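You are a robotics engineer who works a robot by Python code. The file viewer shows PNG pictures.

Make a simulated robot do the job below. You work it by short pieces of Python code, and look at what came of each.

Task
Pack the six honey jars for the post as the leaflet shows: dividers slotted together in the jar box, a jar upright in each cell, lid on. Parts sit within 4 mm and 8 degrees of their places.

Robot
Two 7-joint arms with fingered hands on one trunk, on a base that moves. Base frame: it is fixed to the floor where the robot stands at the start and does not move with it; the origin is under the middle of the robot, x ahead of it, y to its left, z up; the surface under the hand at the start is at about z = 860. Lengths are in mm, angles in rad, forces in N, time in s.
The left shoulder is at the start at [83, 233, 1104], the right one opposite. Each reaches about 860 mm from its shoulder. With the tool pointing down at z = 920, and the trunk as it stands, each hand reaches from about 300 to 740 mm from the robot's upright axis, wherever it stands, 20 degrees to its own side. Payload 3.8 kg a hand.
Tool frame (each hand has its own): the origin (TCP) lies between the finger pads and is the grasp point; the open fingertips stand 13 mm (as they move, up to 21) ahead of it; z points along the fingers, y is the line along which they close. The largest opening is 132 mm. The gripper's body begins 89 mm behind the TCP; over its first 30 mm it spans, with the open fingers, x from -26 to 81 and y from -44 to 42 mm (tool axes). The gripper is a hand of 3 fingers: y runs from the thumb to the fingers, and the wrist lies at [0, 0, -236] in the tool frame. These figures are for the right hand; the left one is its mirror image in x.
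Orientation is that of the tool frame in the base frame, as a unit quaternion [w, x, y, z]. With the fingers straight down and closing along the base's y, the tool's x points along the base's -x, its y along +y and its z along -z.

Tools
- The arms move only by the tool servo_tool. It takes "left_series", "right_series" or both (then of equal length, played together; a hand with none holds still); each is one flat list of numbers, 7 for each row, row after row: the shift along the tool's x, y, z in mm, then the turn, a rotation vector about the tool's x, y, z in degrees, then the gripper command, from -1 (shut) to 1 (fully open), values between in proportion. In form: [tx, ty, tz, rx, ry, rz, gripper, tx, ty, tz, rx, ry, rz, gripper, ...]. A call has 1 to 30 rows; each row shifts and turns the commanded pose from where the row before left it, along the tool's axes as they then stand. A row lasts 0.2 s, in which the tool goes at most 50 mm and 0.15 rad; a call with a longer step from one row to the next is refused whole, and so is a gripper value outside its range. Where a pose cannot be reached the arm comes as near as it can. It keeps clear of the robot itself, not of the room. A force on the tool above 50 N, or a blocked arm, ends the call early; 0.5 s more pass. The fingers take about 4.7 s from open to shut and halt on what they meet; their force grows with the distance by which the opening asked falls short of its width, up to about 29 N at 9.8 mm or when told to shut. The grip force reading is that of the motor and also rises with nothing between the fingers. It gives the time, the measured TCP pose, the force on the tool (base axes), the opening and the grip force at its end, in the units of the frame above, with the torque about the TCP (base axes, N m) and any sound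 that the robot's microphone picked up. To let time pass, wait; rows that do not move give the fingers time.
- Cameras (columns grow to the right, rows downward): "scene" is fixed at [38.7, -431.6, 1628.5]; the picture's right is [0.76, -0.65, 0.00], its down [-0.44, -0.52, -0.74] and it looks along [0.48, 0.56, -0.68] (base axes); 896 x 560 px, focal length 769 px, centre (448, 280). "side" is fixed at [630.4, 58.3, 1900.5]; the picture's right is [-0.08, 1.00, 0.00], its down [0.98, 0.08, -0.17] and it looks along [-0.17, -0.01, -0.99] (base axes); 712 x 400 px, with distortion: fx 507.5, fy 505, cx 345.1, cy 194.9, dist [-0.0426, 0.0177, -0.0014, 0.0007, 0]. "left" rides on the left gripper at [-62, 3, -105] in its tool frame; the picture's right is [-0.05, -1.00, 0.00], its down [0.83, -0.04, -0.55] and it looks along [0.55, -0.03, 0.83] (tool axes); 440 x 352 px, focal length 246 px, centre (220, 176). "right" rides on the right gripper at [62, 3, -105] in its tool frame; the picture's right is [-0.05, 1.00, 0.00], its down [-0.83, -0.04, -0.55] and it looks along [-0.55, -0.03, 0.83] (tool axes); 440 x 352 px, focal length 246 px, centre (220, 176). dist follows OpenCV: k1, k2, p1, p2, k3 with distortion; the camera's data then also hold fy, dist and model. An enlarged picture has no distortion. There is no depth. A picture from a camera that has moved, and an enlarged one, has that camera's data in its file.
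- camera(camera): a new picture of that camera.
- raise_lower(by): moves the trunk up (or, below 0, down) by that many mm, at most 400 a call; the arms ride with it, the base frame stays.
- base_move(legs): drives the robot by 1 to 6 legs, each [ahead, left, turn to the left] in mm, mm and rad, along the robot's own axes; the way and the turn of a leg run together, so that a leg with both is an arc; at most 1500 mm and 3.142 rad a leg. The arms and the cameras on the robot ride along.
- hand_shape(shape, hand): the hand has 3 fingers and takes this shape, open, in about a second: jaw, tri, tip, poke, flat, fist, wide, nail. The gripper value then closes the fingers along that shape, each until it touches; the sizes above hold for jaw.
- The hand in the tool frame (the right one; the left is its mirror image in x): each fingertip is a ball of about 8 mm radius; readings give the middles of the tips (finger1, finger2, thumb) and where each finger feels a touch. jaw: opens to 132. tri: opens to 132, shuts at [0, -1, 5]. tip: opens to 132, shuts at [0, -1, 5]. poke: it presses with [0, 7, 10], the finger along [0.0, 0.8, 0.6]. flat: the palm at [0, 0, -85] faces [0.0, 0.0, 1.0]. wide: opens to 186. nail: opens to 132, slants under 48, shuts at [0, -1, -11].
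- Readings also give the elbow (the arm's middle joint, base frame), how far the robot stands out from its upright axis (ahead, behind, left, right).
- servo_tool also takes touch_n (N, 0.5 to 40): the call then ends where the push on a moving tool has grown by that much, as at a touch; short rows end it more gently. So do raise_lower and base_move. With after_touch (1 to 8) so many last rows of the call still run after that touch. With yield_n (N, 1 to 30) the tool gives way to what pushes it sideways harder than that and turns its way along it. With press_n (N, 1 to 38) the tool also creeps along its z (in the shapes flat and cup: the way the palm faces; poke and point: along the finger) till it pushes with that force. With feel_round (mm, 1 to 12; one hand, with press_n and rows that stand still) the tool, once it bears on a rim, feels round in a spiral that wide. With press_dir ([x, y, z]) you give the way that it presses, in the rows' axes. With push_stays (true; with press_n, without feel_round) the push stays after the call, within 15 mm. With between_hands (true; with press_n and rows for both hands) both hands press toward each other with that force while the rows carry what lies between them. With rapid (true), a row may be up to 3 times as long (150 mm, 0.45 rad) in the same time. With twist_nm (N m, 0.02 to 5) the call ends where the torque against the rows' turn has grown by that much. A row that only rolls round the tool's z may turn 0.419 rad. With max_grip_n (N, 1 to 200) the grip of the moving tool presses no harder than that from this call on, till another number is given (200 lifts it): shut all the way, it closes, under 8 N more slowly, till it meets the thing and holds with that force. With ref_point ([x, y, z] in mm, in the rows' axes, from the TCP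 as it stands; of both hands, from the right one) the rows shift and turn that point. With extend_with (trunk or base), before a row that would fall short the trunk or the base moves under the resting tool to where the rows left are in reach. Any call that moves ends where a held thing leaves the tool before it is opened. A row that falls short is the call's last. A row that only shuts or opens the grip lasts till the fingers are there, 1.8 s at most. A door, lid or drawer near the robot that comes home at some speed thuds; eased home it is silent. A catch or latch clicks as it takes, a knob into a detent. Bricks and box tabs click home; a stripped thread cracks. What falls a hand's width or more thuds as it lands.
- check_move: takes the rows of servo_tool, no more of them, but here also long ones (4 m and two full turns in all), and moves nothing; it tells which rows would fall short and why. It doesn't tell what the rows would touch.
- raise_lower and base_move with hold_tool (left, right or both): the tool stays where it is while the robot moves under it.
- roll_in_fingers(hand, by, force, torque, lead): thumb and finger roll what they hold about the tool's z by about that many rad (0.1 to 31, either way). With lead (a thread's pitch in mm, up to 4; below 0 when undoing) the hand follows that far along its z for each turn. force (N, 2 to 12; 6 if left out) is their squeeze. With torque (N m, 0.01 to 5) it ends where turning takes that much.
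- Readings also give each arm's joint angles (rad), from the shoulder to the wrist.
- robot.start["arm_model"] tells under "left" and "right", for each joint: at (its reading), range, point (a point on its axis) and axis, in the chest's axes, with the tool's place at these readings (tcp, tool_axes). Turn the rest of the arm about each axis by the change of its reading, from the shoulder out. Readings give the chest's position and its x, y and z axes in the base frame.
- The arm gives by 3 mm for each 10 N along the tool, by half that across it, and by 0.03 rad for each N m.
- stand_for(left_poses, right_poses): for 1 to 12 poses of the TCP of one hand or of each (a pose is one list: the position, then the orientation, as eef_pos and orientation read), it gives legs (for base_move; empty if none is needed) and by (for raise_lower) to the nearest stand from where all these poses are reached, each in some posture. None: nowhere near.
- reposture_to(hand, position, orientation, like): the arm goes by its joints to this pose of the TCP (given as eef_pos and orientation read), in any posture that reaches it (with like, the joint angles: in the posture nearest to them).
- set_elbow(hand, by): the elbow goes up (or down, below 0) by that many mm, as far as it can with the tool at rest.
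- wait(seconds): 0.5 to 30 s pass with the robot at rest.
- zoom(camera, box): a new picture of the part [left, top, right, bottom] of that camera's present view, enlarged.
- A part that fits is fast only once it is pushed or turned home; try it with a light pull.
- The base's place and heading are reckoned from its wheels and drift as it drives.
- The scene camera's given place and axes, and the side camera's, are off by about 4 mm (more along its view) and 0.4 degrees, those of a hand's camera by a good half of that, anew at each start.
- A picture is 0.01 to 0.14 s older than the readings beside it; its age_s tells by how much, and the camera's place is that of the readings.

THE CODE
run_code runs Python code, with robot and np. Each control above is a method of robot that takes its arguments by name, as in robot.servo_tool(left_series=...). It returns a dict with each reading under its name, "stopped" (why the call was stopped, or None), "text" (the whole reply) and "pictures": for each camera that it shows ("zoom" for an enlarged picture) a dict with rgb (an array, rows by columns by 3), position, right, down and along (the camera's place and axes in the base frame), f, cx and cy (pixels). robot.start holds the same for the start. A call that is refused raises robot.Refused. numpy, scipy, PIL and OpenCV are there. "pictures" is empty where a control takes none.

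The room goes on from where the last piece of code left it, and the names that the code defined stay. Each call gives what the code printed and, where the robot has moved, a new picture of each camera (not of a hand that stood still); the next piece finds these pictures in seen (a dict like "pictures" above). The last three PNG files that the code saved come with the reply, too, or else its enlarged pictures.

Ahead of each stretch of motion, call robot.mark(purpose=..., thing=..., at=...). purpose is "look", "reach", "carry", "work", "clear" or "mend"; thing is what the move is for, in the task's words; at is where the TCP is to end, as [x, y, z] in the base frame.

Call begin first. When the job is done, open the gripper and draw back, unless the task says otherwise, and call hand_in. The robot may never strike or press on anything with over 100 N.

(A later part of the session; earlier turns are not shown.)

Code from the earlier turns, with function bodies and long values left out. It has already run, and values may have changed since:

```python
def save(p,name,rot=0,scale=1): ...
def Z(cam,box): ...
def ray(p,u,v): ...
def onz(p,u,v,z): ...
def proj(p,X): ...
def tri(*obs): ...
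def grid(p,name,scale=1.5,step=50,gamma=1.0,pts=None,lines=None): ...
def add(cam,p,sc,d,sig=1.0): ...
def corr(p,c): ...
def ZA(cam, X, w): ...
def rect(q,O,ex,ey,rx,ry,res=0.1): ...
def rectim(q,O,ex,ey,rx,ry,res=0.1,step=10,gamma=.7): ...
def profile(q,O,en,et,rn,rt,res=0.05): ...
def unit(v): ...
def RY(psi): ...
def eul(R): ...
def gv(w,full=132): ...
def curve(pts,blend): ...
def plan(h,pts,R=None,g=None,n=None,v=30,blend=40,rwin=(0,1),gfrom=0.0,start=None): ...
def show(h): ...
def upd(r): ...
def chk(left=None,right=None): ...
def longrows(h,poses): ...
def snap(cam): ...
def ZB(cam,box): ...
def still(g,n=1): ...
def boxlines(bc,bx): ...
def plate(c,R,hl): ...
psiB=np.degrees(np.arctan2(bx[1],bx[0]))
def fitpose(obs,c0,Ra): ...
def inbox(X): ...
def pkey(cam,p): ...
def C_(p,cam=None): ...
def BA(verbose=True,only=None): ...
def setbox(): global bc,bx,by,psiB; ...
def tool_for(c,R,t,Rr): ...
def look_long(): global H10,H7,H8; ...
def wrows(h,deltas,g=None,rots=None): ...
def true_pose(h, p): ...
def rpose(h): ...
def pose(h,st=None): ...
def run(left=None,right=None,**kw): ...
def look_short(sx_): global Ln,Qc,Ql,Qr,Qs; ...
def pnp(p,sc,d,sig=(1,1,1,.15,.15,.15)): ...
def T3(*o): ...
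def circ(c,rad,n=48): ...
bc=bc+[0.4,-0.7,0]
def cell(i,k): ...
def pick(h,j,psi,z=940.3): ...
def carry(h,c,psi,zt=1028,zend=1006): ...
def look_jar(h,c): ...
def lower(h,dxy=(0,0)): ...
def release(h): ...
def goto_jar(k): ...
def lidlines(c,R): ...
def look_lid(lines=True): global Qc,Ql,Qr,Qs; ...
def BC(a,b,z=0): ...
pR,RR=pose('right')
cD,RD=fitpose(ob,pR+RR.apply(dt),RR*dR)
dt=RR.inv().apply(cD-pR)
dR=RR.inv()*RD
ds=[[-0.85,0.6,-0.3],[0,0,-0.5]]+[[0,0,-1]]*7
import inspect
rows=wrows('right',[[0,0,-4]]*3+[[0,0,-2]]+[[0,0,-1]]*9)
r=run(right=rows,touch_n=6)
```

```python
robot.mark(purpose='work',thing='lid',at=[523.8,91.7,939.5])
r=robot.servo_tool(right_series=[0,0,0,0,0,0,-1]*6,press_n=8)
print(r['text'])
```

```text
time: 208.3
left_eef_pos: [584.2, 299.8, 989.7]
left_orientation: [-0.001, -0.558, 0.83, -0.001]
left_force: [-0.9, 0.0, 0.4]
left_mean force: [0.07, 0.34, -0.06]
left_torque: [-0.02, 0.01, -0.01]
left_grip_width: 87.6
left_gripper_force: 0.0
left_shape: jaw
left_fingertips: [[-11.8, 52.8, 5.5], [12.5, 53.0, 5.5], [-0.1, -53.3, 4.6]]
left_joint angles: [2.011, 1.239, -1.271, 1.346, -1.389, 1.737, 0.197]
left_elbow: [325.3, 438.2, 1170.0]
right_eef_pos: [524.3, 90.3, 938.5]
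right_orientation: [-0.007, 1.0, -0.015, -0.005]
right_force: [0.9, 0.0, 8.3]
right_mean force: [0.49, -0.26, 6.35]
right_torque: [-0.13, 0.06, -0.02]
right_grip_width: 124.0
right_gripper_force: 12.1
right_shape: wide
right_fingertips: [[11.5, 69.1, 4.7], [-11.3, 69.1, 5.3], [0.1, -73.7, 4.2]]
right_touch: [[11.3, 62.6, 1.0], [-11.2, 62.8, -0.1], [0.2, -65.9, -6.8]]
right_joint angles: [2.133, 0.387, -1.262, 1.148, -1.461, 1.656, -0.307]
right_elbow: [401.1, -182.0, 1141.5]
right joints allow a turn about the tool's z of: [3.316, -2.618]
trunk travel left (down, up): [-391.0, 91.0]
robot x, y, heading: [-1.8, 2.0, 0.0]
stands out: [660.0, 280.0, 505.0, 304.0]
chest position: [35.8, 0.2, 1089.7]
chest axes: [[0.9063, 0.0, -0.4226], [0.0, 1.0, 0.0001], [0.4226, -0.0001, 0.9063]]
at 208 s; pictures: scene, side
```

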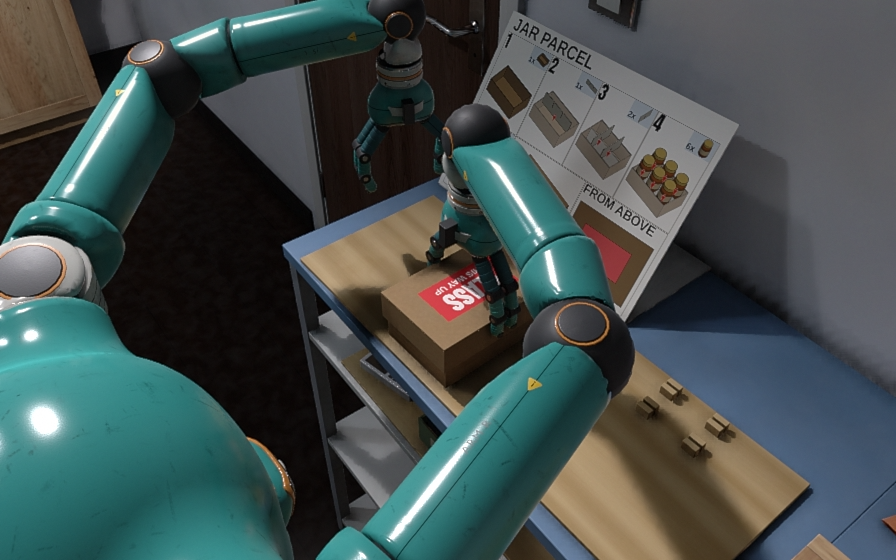

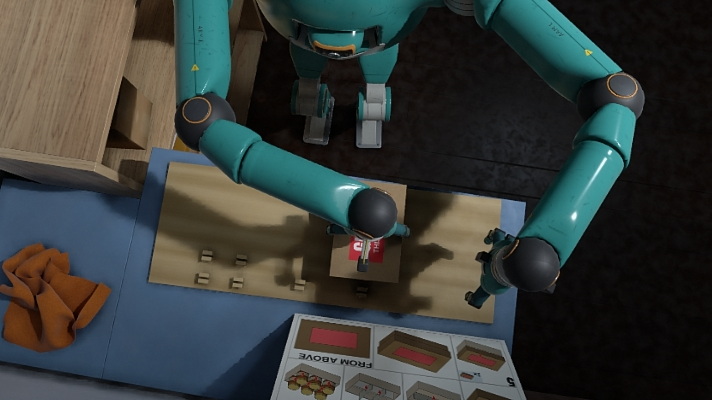

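```python
robot.mark(purpose='clear',thing='lid',at=[523.8,91.7,939.5])
g=gv(165,186)
print(g)
r=robot.servo_tool(right_series=[0,0,0,0,0,0,g])
print({k:r[k] for k in r if k.startswith('right') or k=='stopped'})
```

```text
0.7741935483870968
{'stopped': None, 'right_eef_pos': [523.4, 90.8, 938.9], 'right_orientation': [-0.007, 1.0, -0.015, -0.005], 'right_force': [0.9, 0.5, 0.2], 'right_mean force': [0.19, 0.18, 0.32], 'right_torque': [0.03, 0.02, 0.03], 'right_grip_width': 166.3, 'right_gripper_force': 0.0, 'right_shape': 'wide', 'right_fingertips': [[11.3, 89.9, -5.2], [-11.5, 90.4, -5.0], [-0.1, -92.1, -7.1]], 'right_joint angles': [2.135, 0.389, -1.26, 1.15, -1.459, 1.658, -0.307], 'right_elbow': [398.6, -183.5, 1144.2], "right joints allow a turn about the tool's z of": [3.316, -2.618]}
at 211 s; pictures: scene, right, side
```

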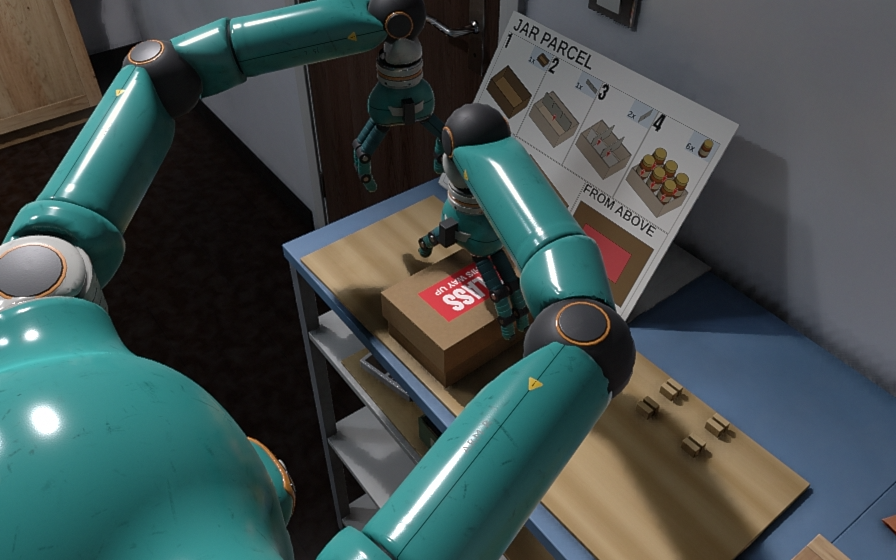

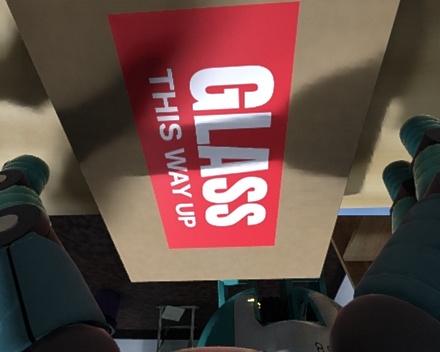

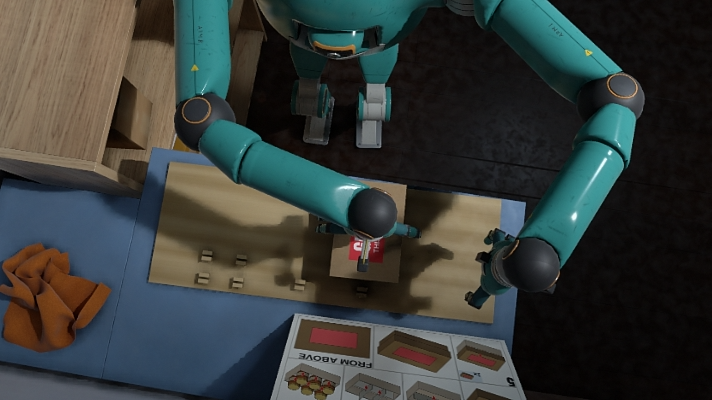

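```python
from scipy.spatial.transform import Rotation as Rot_
q=r['right_orientation']; Rr=Rot_.from_quat([q[1],q[2],q[3],q[0]])
D=np.array([[0,0,8],[0,0,16],[0,-2,20],[-2,-10,16],[-5,-24,8],[-7,-36,3],[-8,-42,0],[-8,-42,0],[-7,-40,0],[-5,-30,0],[-2,-14,0]],float)
end=np.array([523.8,91.2,939])+D.sum(0); print(end)
rows=[];lrows=[]
for d in D:
    rows+=list(map(float,Rr.inv().apply(d)))+[0,0,0,1.0]
    lrows+=[0,0,0,0,0,0,1.0]
c=robot.check_move(right_series=rows)
print(c['text'])
```

```text
[ 479.8 -148.8 1010. ]
every row is in reach
right fingertips at the last pose, as now bent (base frame): [[489.0, -239.0, 1010.0], [465.0, -238.0, 1010.0], [483.0, -57.0, 1015.0]]
at 211 s; pictures: scene, side
```

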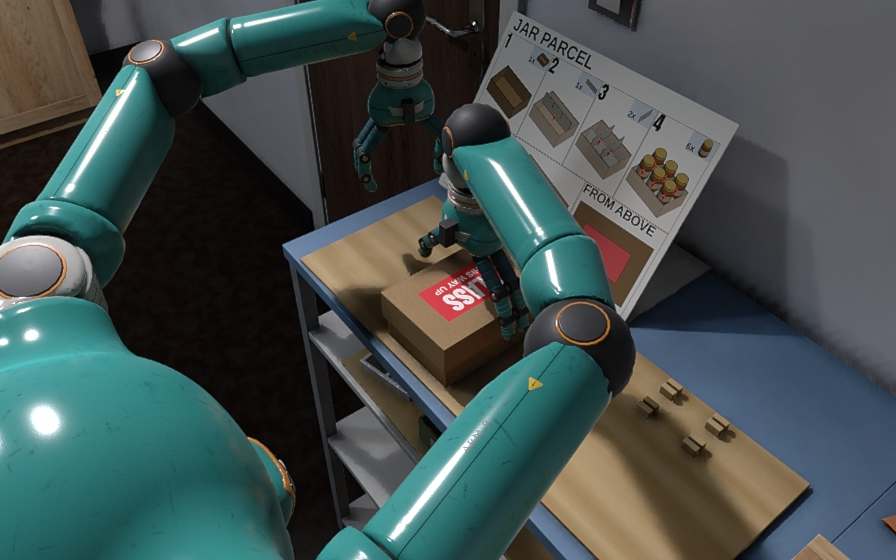

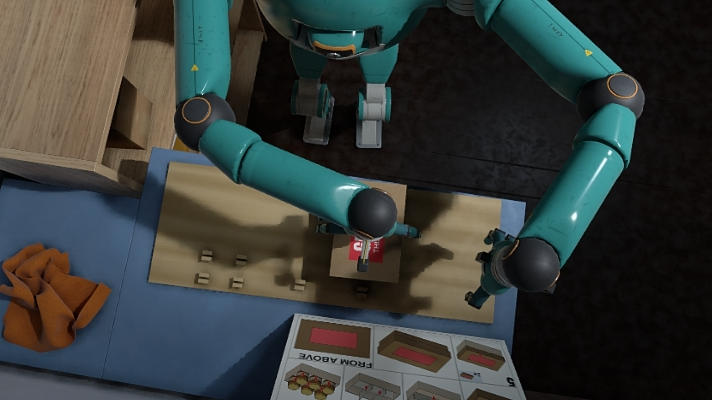

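```python
robot.mark(purpose='clear',thing='lid',at=[480,-149,1010])
r=robot.servo_tool(right_series=rows,left_series=lrows)
print(r['text'])
```

```text
time: 213.2
left_eef_pos: [584.6, 300.0, 989.8]
left_orientation: [-0.001, -0.558, 0.83, -0.001]
left_force: [0.3, 0.4, 0.6]
left_torque: [0.0, 0.03, 0.02]
left_grip_width: 131.6
left_gripper_force: 0.0
left_shape: jaw
left_fingertips: [[-12.5, 72.9, 5.0], [11.9, 74.2, 4.9], [-0.4, -76.2, 3.6]]
left_joint angles: [2.011, 1.239, -1.269, 1.346, -1.389, 1.737, 0.197]
left_elbow: [325.3, 438.2, 1170.0]
right_eef_pos: [478.9, -149.3, 1006.8]
right_orientation: [-0.006, 1.0, -0.016, -0.005]
right_force: [0.4, -0.6, -0.2]
right_torque: [0.02, 0.02, -0.01]
right_grip_width: 185.9
right_gripper_force: 0.2
right_shape: wide
right_fingertips: [[12.0, 102.0, -13.1], [-12.0, 103.1, -13.2], [0.4, -101.2, -15.2]]
right_joint angles: [2.005, 1.121, -1.08, 1.806, -1.304, 1.794, -0.347]
right_elbow: [348.4, -413.1, 1164.7]
left joints allow a turn about the tool's z of: [3.142, -2.793]
right joints allow a turn about the tool's z of: [3.491, -2.618]
trunk travel left (down, up): [-390.0, 91.0]
robot x, y, heading: [-1.8, 2.0, 0.0]
stands out: [669.0, 280.0, 505.0, 477.0]
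chest position: [36.3, 0.2, 1089.7]
chest axes: [[0.9061, 0.0001, -0.423], [0.0, 1.0, 0.0001], [0.423, -0.0001, 0.9061]]
at 213 s; pictures: scene, right, left, side
```

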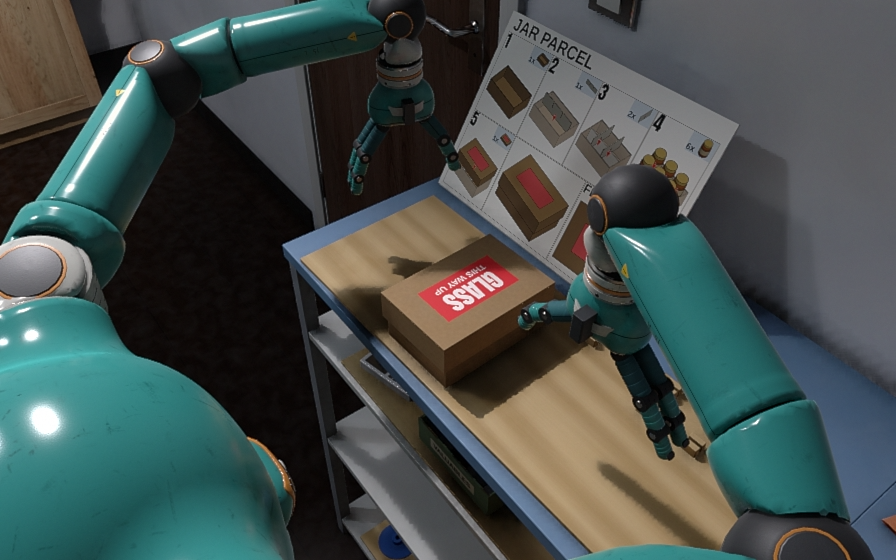

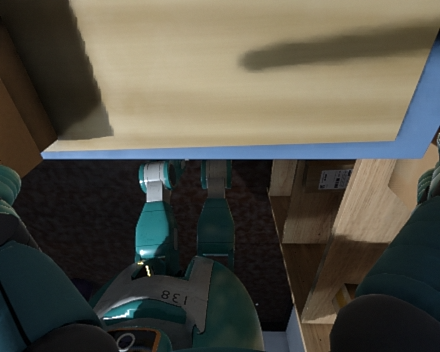

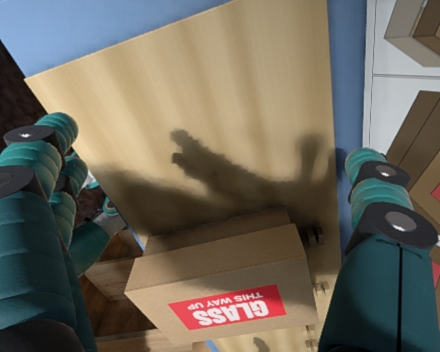

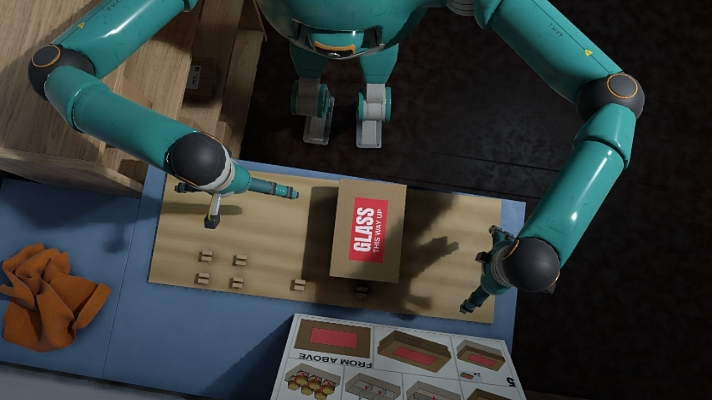

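```python
import inspect
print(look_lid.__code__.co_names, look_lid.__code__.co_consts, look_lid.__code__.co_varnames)
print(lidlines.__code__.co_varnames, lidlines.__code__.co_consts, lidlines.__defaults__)
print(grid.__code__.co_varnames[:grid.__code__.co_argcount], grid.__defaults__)
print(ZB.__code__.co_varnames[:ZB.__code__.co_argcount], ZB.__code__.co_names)
print(dt, dR.as_rotvec() if hasattr(dR,'as_rotvec') else dR)
```

```text
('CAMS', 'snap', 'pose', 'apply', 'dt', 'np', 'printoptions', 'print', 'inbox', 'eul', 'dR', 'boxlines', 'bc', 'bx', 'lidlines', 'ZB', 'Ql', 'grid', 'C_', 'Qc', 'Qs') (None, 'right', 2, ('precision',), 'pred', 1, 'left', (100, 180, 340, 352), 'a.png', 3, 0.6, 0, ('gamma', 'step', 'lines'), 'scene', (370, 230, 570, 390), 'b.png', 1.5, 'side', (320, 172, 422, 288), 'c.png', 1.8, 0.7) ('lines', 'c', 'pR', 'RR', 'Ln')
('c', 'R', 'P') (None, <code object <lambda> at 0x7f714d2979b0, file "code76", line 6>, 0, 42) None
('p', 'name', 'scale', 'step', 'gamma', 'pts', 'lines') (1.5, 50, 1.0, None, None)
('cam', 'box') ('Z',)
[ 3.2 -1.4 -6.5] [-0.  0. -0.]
at 213 s; pictures: none, as the robot has not moved
```

```python
cI=np.array(bc,float)+np.array([0,0,19.8])
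RI=RY(180+psiB) if abs(psiB)>0.5 else RY(180+np.degrees(psiB))
print(psiB, RI.as_matrix().round(3).tolist())
Ln=lidlines(cI,RI)
Ql=ZB('left',(100,180,340,352)); grid(C_(Ql),'a.png',3,gamma=0.6,step=0,lines=Ln)
Qc=ZB('scene',(370,225,580,393)); grid(C_(Qc),'b.png',1.5,gamma=0.6,step=0,lines=Ln)
Qs=ZB('side',(320,172,422,288)); grid(C_(Qs),'c.png',1.8,gamma=0.7,step=0,lines=Ln)
```

```text
-1.2989787732124018 [[1.0, -0.023, 0.0], [-0.023, -1.0, 0.0], [-0.0, 0.0, -1.0]]
at 213 s; pictures: a.png, b.png, c.png
```

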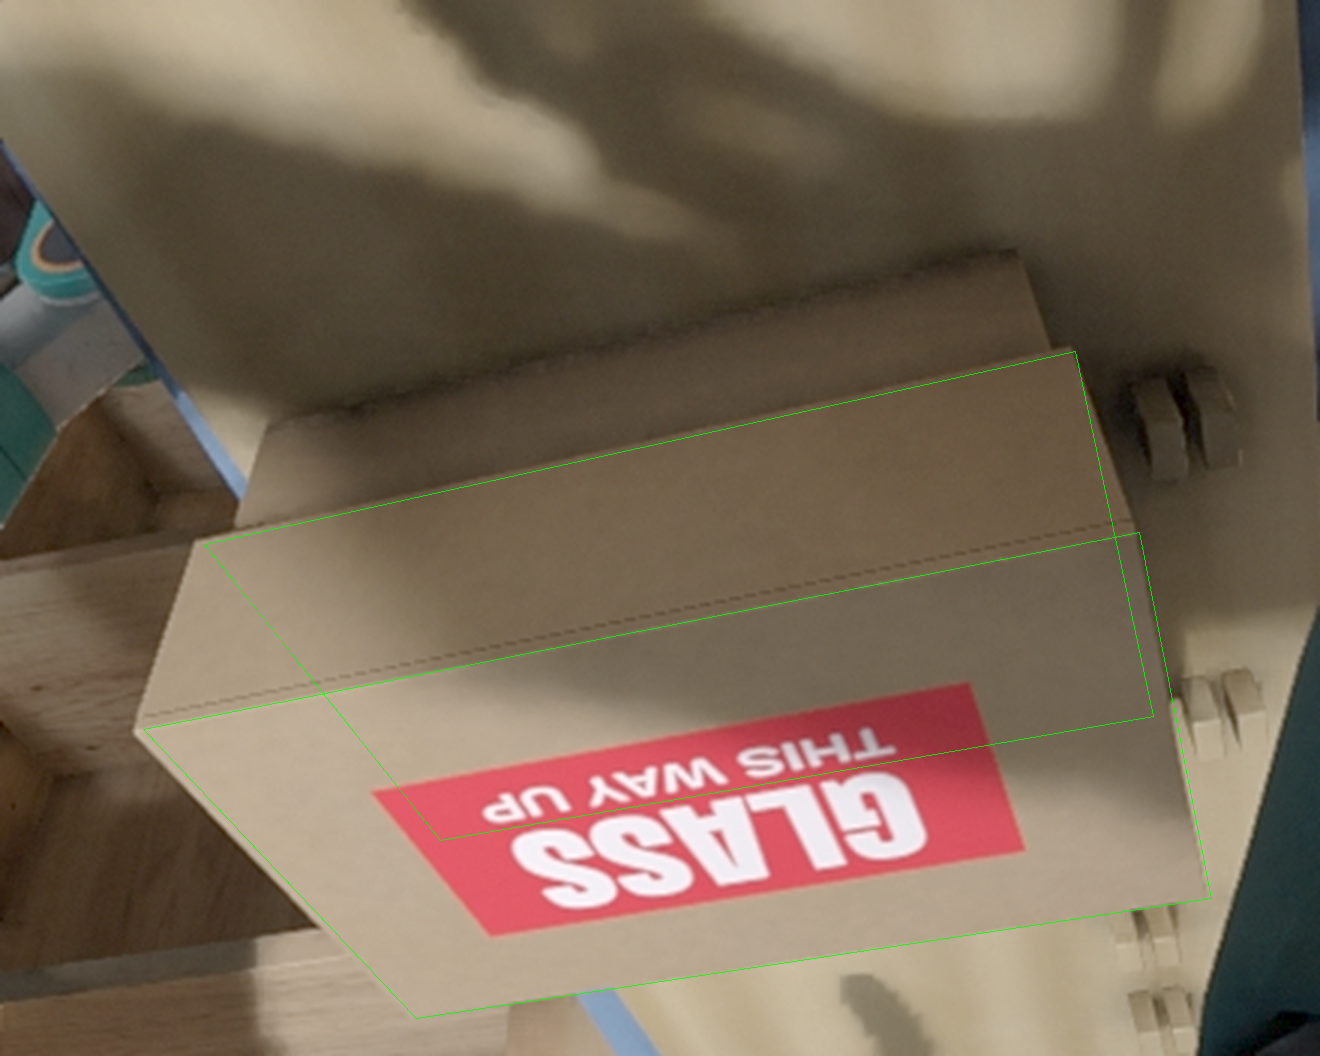

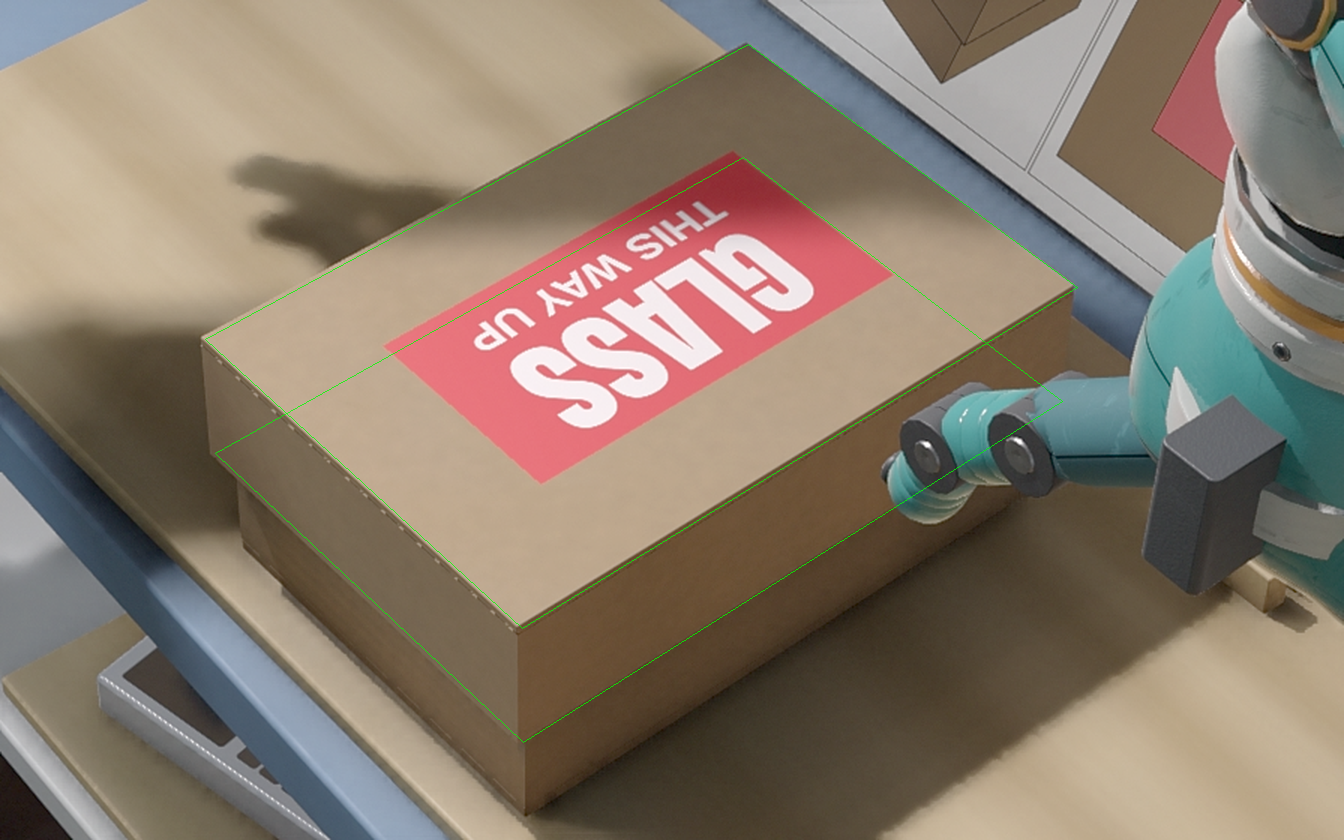

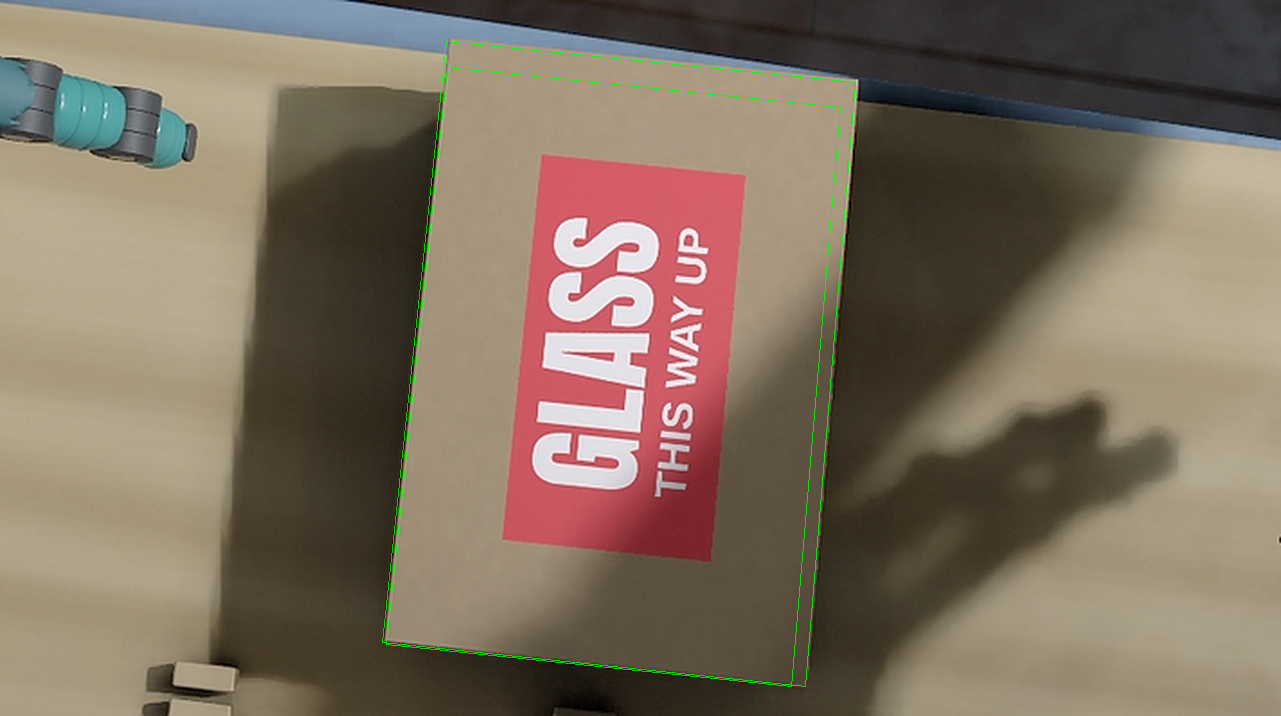

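```python
from PIL import Image
Q=ZB('scene',(440,110,600,250)); grid(C_(Q),'a.png',1.5,gamma=0.6,step=0)
a=robot.start['pictures']['side']['rgb']; b=robot.camera(camera='side')['pictures']['side']['rgb']
Image.fromarray(np.vstack([a,b]).astype(np.uint8)).resize((1068,1200)).save('b.png')
a=robot.start['pictures']['scene']['rgb']; b=robot.camera(camera='scene')['pictures']['scene']['rgb']
Image.fromarray(np.vstack([a,b]).astype(np.uint8)).save('c.png')
```

```text
at 213 s; pictures: a.png, b.png, c.png
```

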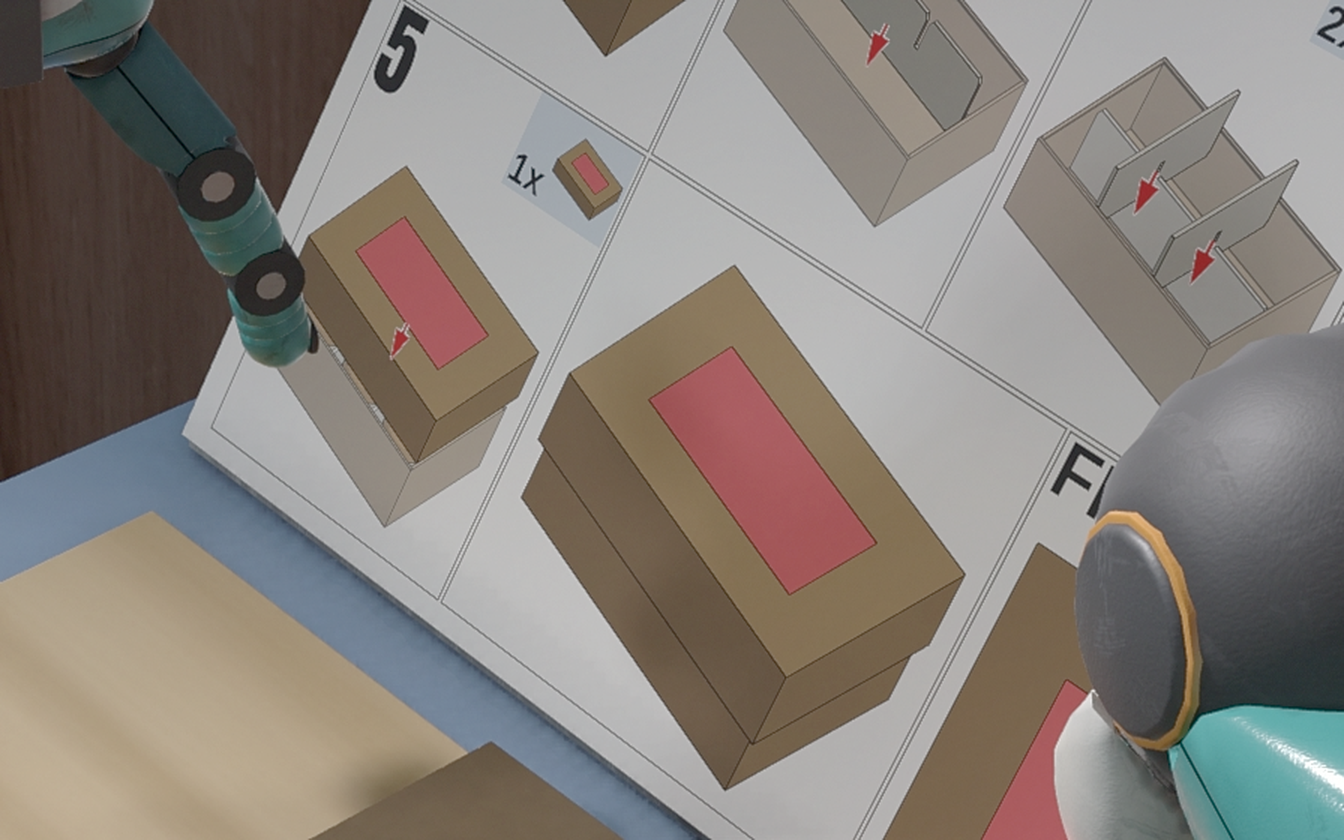

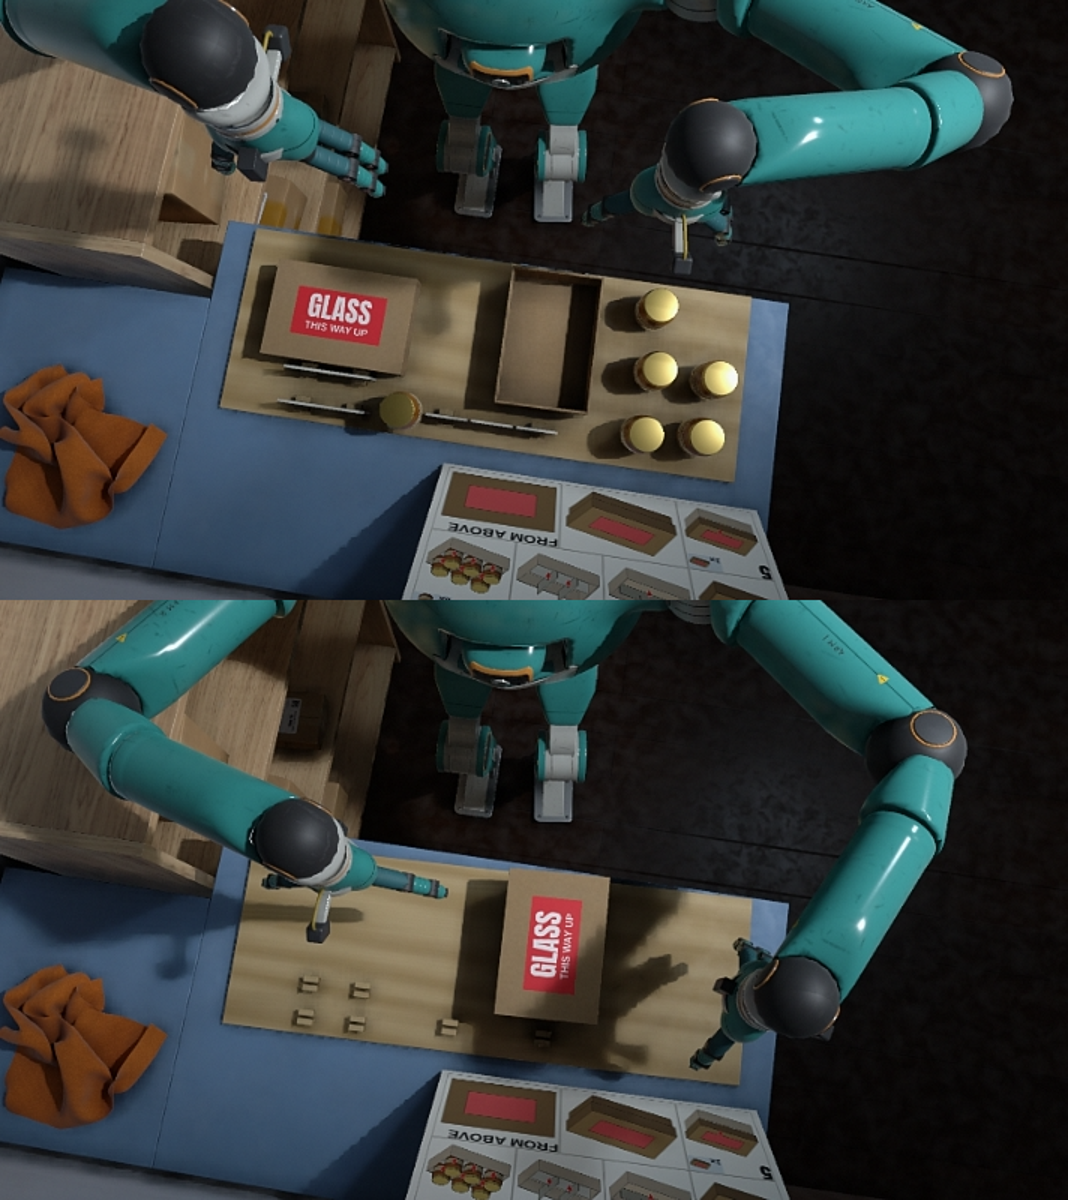

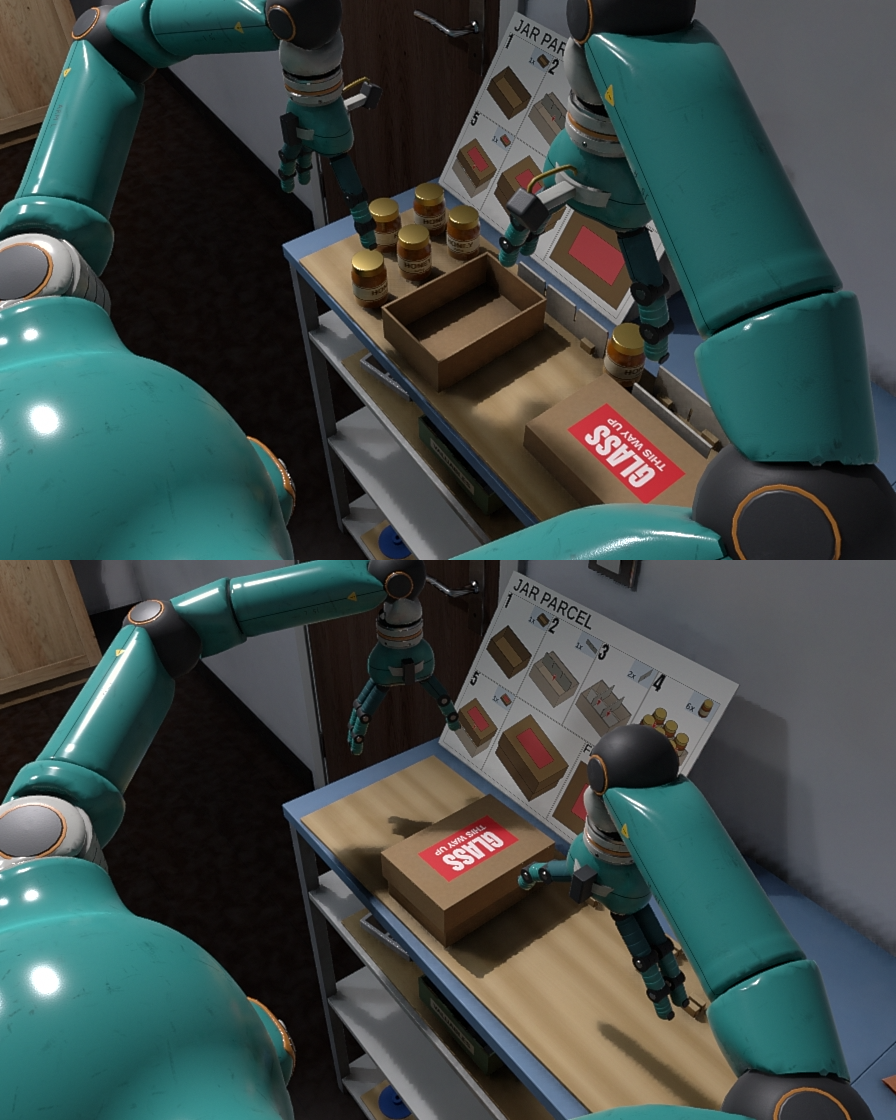

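Request:
hand_in()

```text
Handed in.
```

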